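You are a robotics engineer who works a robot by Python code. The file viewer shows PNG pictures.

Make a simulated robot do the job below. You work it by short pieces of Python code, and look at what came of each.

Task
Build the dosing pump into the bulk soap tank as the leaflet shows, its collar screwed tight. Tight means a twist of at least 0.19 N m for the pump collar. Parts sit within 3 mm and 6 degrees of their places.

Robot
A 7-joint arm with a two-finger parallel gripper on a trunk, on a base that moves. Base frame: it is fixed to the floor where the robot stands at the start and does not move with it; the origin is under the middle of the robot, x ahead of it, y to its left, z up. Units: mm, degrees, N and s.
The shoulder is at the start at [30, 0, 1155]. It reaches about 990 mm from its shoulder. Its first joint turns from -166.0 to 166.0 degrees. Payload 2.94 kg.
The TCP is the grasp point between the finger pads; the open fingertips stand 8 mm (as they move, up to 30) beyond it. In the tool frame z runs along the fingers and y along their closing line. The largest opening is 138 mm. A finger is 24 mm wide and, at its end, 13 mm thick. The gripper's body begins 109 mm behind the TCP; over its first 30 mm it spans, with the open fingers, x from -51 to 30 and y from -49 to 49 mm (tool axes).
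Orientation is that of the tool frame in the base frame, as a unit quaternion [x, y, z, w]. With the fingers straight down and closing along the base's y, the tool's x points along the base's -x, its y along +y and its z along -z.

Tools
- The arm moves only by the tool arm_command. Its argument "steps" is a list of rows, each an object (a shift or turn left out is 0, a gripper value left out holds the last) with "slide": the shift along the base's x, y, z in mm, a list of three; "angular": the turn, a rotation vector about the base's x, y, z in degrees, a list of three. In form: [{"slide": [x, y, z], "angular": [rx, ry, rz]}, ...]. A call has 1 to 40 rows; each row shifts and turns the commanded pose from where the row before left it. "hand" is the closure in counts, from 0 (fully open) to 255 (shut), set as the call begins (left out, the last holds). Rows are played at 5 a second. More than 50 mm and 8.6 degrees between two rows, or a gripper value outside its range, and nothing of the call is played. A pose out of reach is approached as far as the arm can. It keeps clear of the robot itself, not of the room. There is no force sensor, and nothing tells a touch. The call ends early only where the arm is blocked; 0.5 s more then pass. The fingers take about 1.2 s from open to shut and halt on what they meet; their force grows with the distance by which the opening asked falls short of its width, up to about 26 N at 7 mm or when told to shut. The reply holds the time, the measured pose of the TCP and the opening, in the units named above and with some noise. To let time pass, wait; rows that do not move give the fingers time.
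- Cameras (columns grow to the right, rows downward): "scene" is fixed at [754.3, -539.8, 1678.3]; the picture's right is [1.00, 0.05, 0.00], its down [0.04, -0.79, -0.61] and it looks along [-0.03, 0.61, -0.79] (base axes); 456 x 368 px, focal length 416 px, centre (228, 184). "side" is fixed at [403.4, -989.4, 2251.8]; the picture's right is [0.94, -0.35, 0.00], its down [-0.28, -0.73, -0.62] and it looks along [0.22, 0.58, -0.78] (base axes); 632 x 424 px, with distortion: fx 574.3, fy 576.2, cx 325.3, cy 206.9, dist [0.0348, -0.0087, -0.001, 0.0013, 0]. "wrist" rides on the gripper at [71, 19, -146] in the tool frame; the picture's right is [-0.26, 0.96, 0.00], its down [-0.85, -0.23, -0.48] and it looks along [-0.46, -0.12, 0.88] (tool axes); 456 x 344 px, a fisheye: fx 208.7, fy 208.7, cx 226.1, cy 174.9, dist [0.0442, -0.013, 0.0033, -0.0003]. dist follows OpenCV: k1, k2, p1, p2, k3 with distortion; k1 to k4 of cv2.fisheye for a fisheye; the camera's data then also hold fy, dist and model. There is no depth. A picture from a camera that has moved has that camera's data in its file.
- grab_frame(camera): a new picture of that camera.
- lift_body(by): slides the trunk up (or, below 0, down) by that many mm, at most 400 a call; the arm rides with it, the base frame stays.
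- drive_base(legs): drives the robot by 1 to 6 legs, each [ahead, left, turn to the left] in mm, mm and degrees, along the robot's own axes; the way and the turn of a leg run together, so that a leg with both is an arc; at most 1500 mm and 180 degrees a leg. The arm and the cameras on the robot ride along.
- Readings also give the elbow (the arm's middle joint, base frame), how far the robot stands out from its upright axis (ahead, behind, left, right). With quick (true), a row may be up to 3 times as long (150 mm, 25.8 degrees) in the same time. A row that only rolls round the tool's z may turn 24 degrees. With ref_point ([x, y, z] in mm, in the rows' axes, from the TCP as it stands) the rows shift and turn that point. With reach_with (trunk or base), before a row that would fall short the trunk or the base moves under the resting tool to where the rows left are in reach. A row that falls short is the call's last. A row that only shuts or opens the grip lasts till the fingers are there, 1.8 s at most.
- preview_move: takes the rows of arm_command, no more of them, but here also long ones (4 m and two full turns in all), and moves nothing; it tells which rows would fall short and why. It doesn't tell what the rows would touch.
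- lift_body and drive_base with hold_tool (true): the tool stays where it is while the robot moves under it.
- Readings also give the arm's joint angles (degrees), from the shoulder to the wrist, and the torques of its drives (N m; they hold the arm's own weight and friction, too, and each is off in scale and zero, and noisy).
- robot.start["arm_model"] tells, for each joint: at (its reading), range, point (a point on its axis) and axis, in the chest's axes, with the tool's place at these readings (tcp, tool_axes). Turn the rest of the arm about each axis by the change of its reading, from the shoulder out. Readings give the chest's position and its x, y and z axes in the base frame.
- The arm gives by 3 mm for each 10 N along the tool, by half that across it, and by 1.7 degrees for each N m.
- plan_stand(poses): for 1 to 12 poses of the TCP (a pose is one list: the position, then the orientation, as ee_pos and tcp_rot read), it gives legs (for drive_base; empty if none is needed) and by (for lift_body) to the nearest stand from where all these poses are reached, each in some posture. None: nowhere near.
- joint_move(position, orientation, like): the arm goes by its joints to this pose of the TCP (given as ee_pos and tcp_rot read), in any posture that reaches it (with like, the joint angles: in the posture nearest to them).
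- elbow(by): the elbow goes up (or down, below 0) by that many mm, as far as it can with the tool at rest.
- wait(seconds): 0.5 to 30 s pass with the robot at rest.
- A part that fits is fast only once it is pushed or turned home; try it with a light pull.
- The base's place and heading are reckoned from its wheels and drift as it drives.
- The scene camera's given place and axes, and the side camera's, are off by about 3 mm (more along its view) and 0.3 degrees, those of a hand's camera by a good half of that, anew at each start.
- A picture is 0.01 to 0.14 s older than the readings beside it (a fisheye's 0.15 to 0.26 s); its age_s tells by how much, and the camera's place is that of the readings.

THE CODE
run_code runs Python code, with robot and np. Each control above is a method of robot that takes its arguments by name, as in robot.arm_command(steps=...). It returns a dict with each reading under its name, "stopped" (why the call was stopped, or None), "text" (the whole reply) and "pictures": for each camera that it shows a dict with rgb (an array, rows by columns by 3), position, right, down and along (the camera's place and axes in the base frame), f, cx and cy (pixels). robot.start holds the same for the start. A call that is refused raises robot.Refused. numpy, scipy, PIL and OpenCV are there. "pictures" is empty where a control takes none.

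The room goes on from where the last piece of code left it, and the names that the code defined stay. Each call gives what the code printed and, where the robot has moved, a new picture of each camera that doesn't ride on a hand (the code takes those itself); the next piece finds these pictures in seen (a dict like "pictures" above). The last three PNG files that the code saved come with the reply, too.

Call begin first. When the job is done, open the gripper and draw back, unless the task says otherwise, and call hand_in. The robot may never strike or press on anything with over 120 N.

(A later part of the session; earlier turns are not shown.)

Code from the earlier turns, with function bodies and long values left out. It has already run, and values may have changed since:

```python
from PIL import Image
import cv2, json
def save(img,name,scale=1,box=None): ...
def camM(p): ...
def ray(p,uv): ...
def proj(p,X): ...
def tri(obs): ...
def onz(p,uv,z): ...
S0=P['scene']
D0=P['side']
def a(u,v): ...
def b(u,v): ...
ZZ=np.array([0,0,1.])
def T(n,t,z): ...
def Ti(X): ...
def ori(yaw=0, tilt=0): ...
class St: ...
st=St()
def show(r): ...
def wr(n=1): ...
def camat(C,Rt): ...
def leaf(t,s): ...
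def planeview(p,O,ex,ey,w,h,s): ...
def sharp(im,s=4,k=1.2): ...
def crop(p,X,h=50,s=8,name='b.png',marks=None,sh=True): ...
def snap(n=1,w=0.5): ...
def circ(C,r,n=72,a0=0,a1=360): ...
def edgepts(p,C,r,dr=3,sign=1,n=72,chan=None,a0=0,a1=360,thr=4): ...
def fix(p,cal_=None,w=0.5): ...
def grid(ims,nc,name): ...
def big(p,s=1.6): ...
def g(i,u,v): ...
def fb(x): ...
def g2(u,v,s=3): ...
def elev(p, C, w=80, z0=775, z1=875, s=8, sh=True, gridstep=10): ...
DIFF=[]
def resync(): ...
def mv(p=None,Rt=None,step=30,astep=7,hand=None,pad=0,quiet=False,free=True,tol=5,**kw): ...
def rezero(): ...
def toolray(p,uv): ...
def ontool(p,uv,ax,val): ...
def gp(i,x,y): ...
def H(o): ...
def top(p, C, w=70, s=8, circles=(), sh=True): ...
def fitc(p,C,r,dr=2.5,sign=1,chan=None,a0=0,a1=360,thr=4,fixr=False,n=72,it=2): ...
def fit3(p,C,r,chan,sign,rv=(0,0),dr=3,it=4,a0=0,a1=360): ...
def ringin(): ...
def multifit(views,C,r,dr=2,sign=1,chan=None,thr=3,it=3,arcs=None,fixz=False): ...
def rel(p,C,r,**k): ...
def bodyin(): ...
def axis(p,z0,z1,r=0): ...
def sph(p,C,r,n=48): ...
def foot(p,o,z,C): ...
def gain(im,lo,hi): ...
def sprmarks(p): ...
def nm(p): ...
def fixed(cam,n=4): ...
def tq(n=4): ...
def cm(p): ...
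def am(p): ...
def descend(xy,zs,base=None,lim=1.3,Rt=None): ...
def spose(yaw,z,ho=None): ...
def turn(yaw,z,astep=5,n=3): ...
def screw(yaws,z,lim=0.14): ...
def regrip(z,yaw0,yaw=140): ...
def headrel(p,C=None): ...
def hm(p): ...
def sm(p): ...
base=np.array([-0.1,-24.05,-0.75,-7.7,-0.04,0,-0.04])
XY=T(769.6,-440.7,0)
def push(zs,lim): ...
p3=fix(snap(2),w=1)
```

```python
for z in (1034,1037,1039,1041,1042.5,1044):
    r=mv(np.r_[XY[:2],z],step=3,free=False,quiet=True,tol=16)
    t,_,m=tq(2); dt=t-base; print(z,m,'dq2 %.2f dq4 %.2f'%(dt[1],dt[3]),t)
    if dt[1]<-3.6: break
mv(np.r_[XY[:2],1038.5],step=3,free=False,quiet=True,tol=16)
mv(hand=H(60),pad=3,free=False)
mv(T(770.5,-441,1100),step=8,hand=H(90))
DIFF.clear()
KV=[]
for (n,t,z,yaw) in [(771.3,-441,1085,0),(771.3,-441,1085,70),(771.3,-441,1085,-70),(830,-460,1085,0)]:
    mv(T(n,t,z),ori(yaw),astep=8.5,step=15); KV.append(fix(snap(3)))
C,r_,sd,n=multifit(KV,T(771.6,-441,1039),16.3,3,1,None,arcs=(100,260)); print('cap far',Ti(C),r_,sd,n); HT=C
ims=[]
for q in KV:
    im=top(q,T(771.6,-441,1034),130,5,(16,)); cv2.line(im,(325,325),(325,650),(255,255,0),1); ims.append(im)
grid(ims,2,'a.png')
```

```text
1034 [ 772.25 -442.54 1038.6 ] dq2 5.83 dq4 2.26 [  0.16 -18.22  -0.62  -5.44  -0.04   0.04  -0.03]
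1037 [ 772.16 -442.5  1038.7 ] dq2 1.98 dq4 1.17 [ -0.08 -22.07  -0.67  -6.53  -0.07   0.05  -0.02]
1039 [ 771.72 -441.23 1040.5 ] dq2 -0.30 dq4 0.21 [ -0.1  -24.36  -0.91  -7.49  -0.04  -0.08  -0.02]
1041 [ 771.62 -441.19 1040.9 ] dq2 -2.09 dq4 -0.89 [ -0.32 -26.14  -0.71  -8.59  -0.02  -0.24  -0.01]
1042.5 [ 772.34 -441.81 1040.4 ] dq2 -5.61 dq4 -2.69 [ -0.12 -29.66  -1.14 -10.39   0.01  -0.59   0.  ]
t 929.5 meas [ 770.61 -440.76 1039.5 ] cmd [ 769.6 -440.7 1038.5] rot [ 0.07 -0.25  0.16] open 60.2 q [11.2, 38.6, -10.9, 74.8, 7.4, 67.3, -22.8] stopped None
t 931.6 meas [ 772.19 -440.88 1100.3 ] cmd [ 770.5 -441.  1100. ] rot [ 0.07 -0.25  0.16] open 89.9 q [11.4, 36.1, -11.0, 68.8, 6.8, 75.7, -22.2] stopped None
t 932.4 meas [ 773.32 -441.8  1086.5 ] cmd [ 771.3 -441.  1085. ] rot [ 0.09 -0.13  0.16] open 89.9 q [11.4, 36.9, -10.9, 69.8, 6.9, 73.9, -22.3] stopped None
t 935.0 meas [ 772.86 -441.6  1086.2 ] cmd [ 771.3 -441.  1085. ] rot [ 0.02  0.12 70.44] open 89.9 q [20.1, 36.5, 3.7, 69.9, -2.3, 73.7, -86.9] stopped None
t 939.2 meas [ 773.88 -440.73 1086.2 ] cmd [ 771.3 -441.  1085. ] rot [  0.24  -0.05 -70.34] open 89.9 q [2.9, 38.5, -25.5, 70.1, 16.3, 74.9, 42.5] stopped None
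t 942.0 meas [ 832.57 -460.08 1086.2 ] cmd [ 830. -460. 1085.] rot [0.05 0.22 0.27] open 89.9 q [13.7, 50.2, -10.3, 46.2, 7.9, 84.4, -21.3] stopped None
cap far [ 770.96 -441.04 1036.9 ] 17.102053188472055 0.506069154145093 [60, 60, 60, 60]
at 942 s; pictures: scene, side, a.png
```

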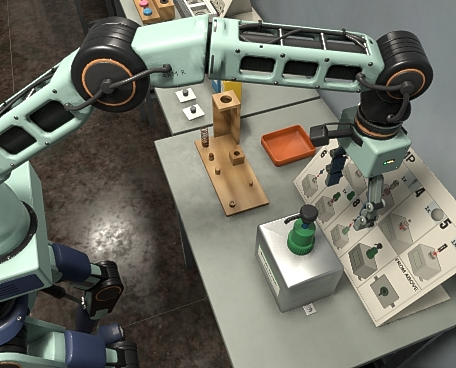

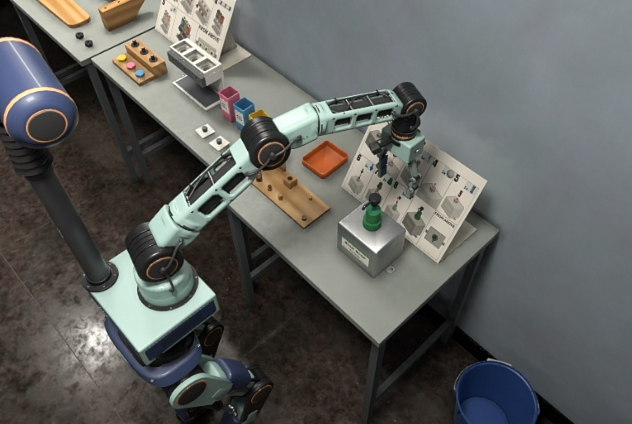

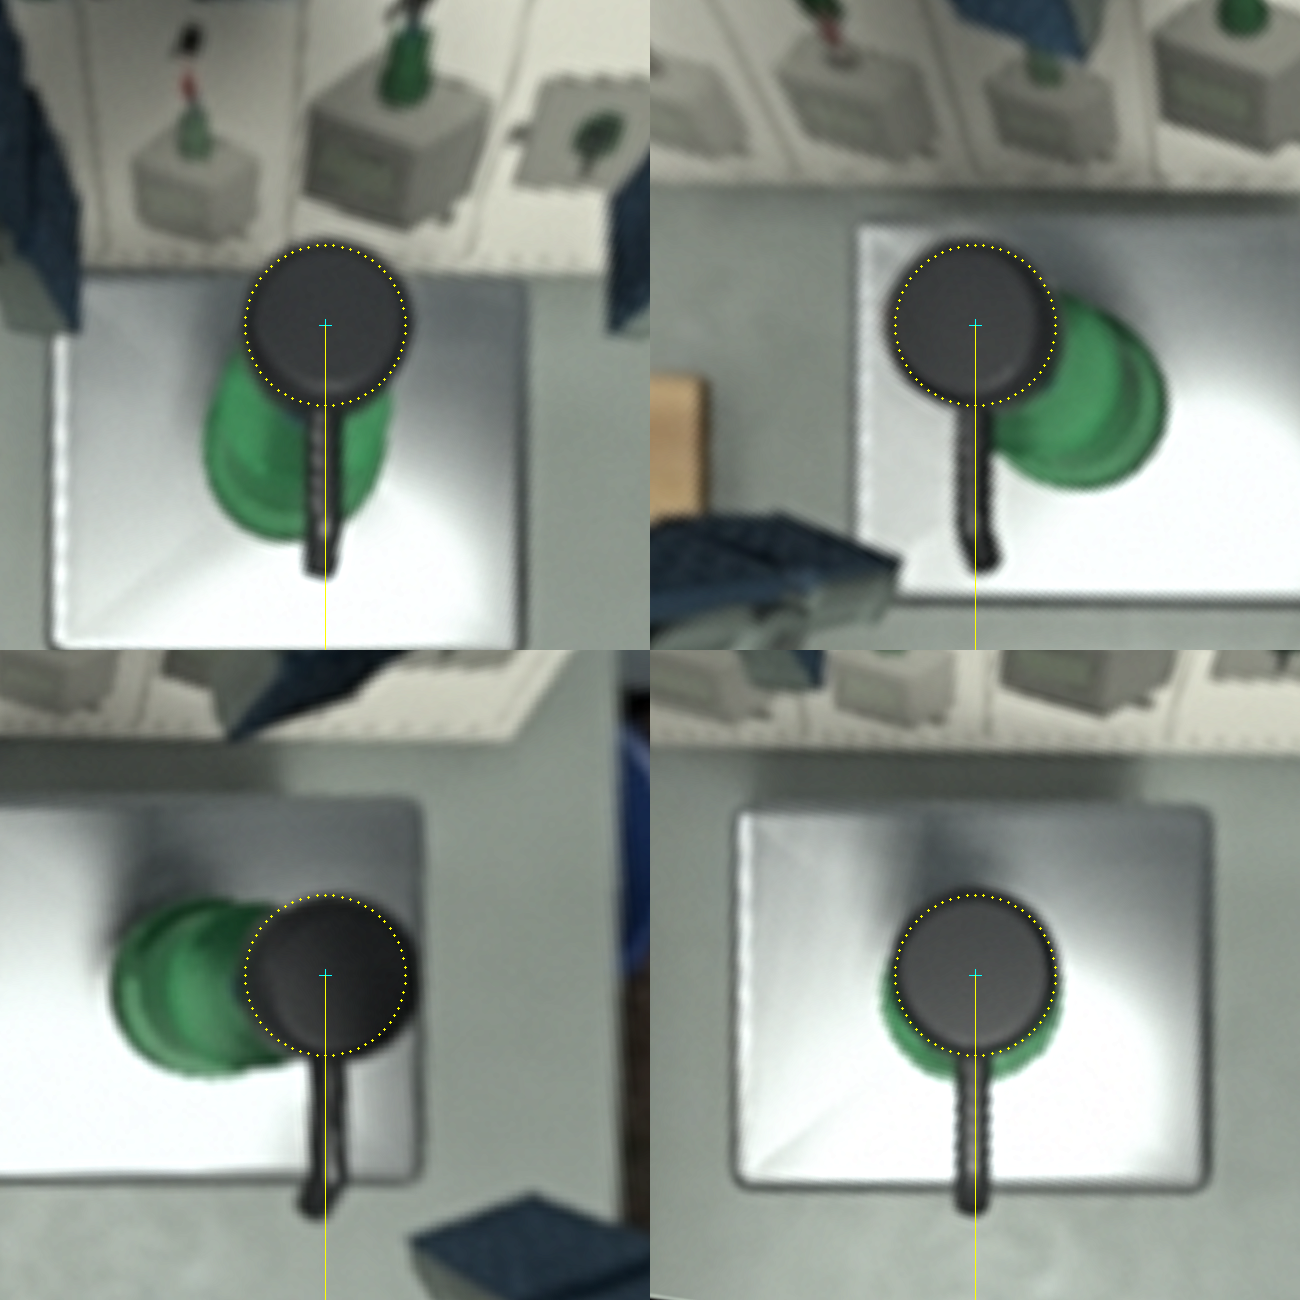

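```python
rezero()
mv(T(830,-460,1105),hand=255,pad=3)
mv(T(771.4,-441,1100),step=12)
mv(T(771.4,-441,1078),step=4)
base,_,m=tq(4); print(base,m)
XY=T(771.4,-441,0)
push([1074,1072,1070,1068,1066,1064,1062,1060,1058.5,1057],16.5)
for z in (1062,1066,1070,1074):
    r=mv(np.r_[XY[:2],z],step=3,free=False,quiet=True,tol=16); t,_,m=tq(2); print('up',z,m,(t-base)[[1,3]])
mv(T(771.4,-441,1105),step=6)
```

```text
rezero 4 [ 2.18 -0.3   1.28] [0.06 0.01 0.13] sd [0.27 0.53 0.13 0.12 0.13 0.29]
t 943.4 meas [ 829.3  -460.12 1103.5 ] cmd [ 830. -460. 1105.] rot [0.   0.   0.04] open 0.1 q [13.8, 49.3, -10.4, 44.8, 7.8, 86.4, -21.1] stopped None
t 945.1 meas [ 770.81 -441.83 1100.1 ] cmd [ 771.4 -441.  1100. ] rot [0.   0.   0.16] open 0.1 q [11.4, 35.7, -10.8, 69.5, 6.5, 75.3, -21.9] stopped None
t 946.5 meas [ 771.65 -441.64 1077.8 ] cmd [ 771.4 -441.  1078. ] rot [0.14 0.09 0.04] open 0.1 q [11.4, 36.8, -10.6, 71.5, 6.6, 72.4, -22.0] stopped None
[  0.05 -23.84  -0.78  -7.61  -0.03  -0.03  -0.02] [ 771.65 -441.64 1078.1 ]
1074 [ 771.55 -440.07 1075.  ] dq2 -0.28 dq4 0.04 [ -0.17 -24.12  -0.83  -7.57  -0.03   0.01  -0.04] 0.1
1072 [ 771.52 -441.69 1071.9 ] dq2 -0.14 dq4 0.09 [  0.05 -23.98  -0.66  -7.52  -0.03  -0.03  -0.03] 0.1
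1070 [ 772.23 -440.79 1070.8 ] dq2 -0.12 dq4 -0.21 [ -0.29 -23.95  -0.67  -7.82  -0.08  -0.02  -0.03] 0.1
1068 [ 772.   -440.81 1070.6 ] dq2 2.53 dq4 1.00 [ -0.28 -21.3   -0.55  -6.61   0.    -0.12  -0.03] 0.1
1066 [ 771.91 -440.77 1070.5 ] dq2 4.94 dq4 2.20 [  0.32 -18.9   -0.53  -5.41  -0.06  -0.11  -0.02] 0.1
1064 [ 771.91 -440.77 1070.4 ] dq2 6.14 dq4 2.38 [  0.04 -17.7   -0.32  -5.22  -0.06  -0.11  -0.04] 0.1
1062 [ 771.82 -440.73 1070.3 ] dq2 8.63 dq4 3.47 [ -0.05 -15.21  -0.2   -4.14  -0.06  -0.2   -0.04] 0.1
1060 [ 770.84 -441.51 1069.3 ] dq2 11.10 dq4 4.75 [  0.05 -12.74  -0.27  -2.85  -0.07  -0.2   -0.02] 0.1
1058.5 [ 770.84 -441.51 1069.2 ] dq2 12.15 dq4 5.15 [  0.26 -11.69  -0.2   -2.46  -0.11  -0.26  -0.05] 0.1
1057 [ 770.75 -441.47 1069.1 ] dq2 14.50 dq4 6.24 [-0.02 -9.34 -0.26 -1.36 -0.09 -0.36 -0.01] 0.1
up 1062 [ 770.88 -441.42 1069.2 ] [8.58 3.76]
up 1066 [ 770.97 -441.46 1069.3 ] [5.16 2.09]
up 1070 [ 771.06 -441.5  1069.5 ] [ 0.22 -0.2 ]
up 1074 [ 771.97 -441.66 1074.2 ] [ 0.11 -0.18]
t 971.2 meas [ 771.59 -441.28 1105.8 ] cmd [ 771.4 -441.  1105. ] rot [-0.09  0.14  0.04] open 0.1 q [11.6, 35.9, -10.6, 68.4, 6.3, 76.3, -21.7] stopped None
at 971 s; pictures: scene, side
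```

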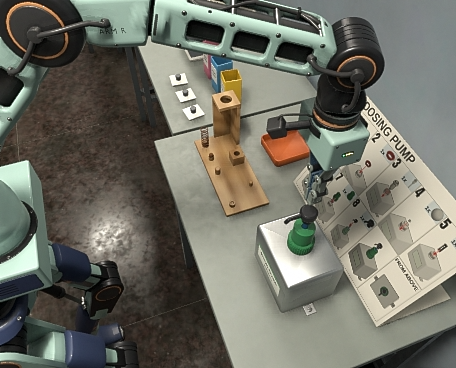

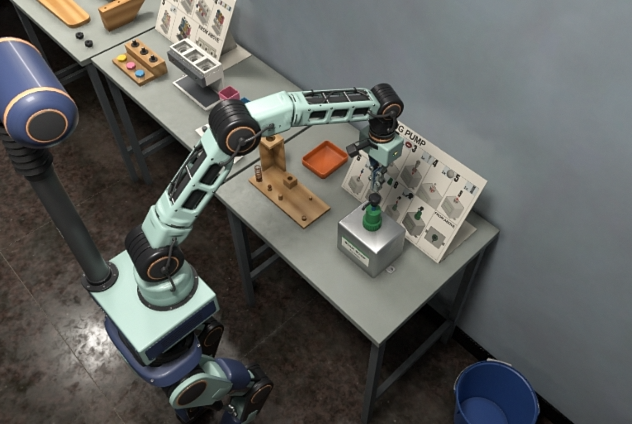

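```python
mv(T(700,-441,1120),hand=0,step=15)
mv(T(700,-441,1085),ori(0,35),astep=6,step=15)
p=fix(snap(4))
Image.fromarray(elev(p,T(771.5,-441,1000),120,890,1070,5)).save('a.png')
mv(T(620,-330,1160),ori(0),astep=6)
mv(T(560,-200,1160))
S1=fixed('scene',3); D1=fixed('side',3)
grid([cv2.resize(x['rgb'][60:368,150:456],None,fx=2.3,fy=2.3,interpolation=cv2.INTER_CUBIC) for x in (S0,S1)],2,'b.png')
grid([cv2.resize(x['rgb'][70:350,190:510],None,fx=2.2,fy=2.2,interpolation=cv2.INTER_CUBIC) for x in (D0,D1)],2,'c.png')
```

```text
t 972.8 meas [ 700.83 -442.13 1118.4 ] cmd [ 700. -441. 1120.] rot [0.   0.   0.16] open 134.0 q [12.1, 23.9, -11.3, 85.3, 4.9, 71.1, -24.2] stopped None
t 974.4 meas [ 700.03 -440.16 1085.1 ] cmd [ 700. -441. 1085.] rot [  0.08 -34.92   0.17] open 138.0 q [26.3, 8.1, -2.6, 122.0, 43.1, 24.5, -64.7] stopped None
t 976.5 meas [ 617.95 -329.62 1160.2 ] cmd [ 620. -330. 1160.] rot [-0.05 -0.22 -0.07] open 138.0 q [8.2, 5.0, -1.4, 103.5, 0.1, 71.3, -9.6] stopped None
t 978.8 meas [ 558.98 -199.72 1158.  ] cmd [ 560. -200. 1160.] rot [-0.29 -0.29 -0.07] open 138.0 q [-30.6, -4.4, -19.0, 113.9, -1.7, 70.1, 12.3] stopped None
at 979 s; pictures: scene, side, a.png, b.png, c.png
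```

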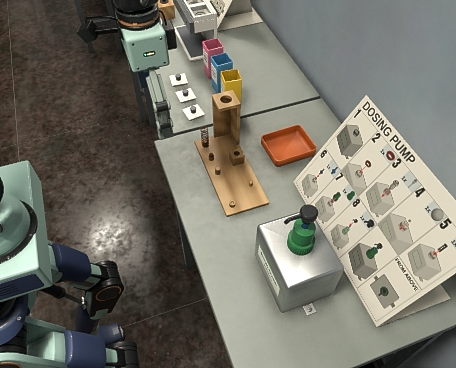

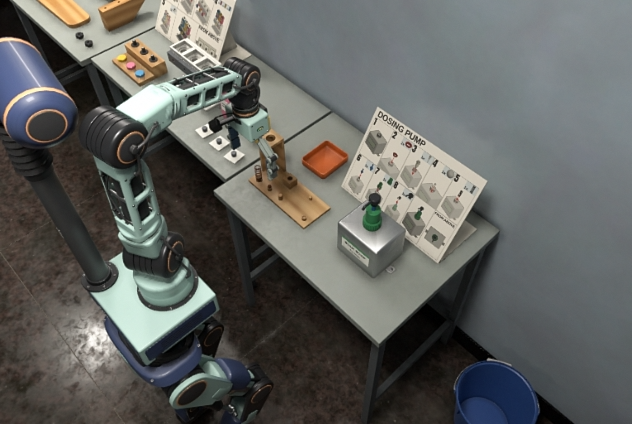

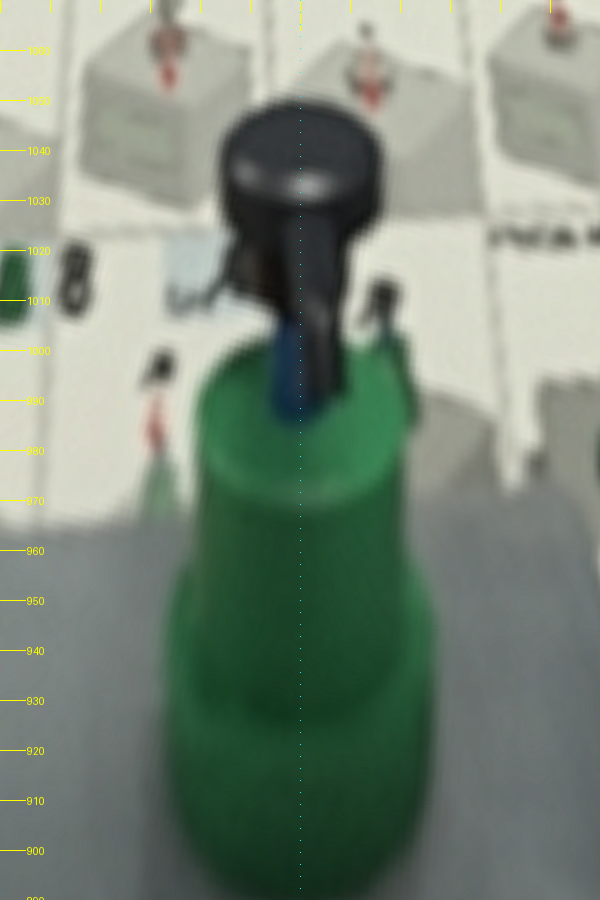

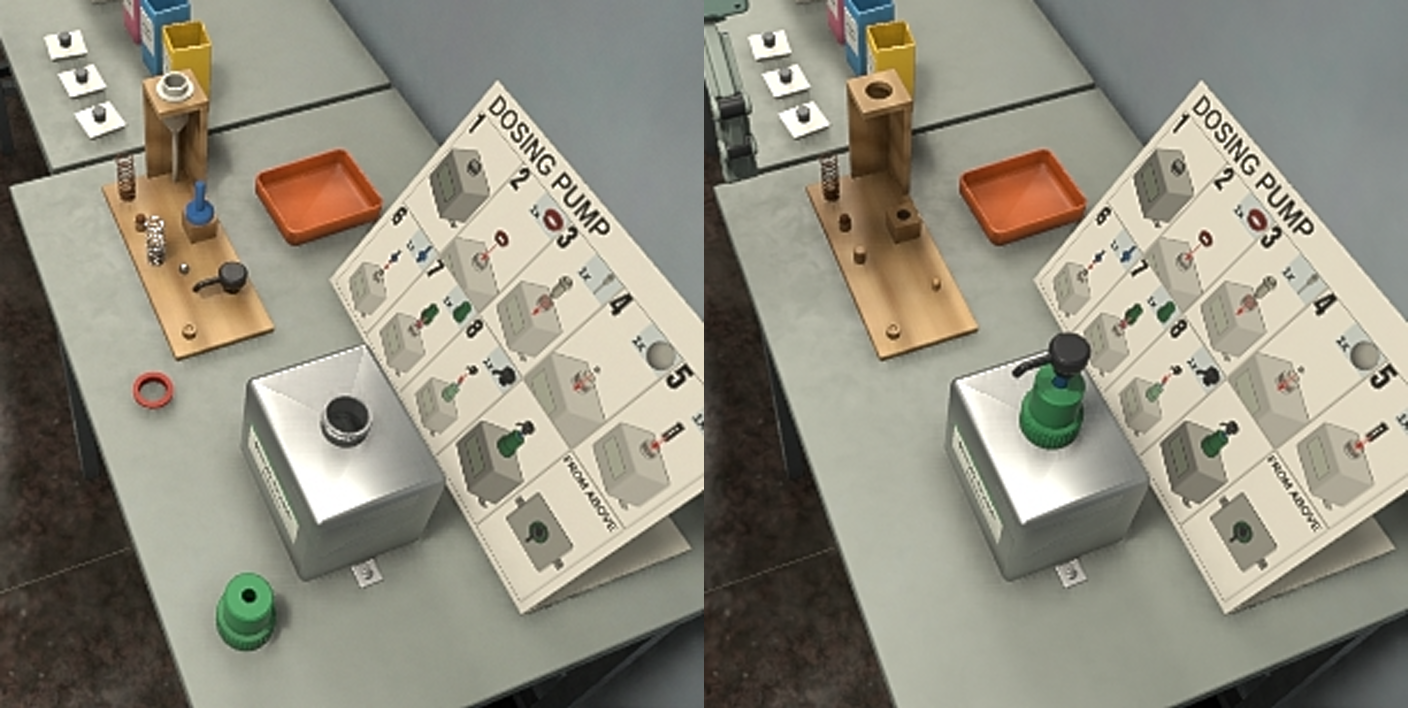

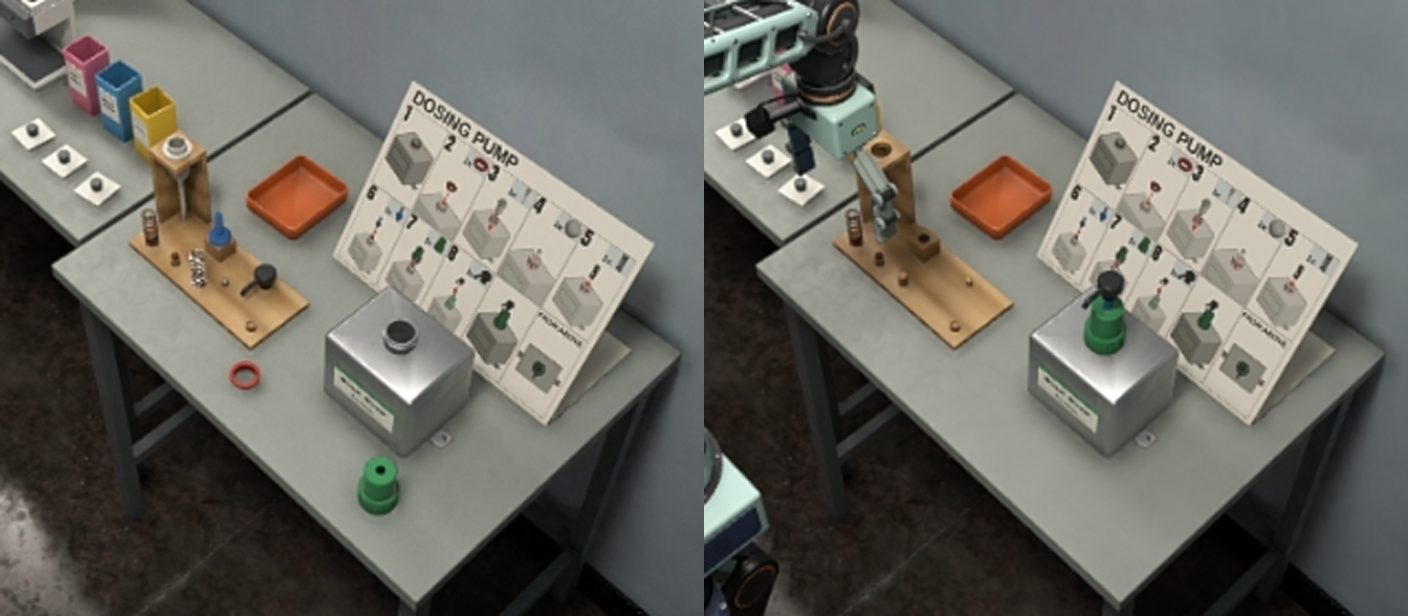

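Request:
hand_in()

```text
Handed in.
```

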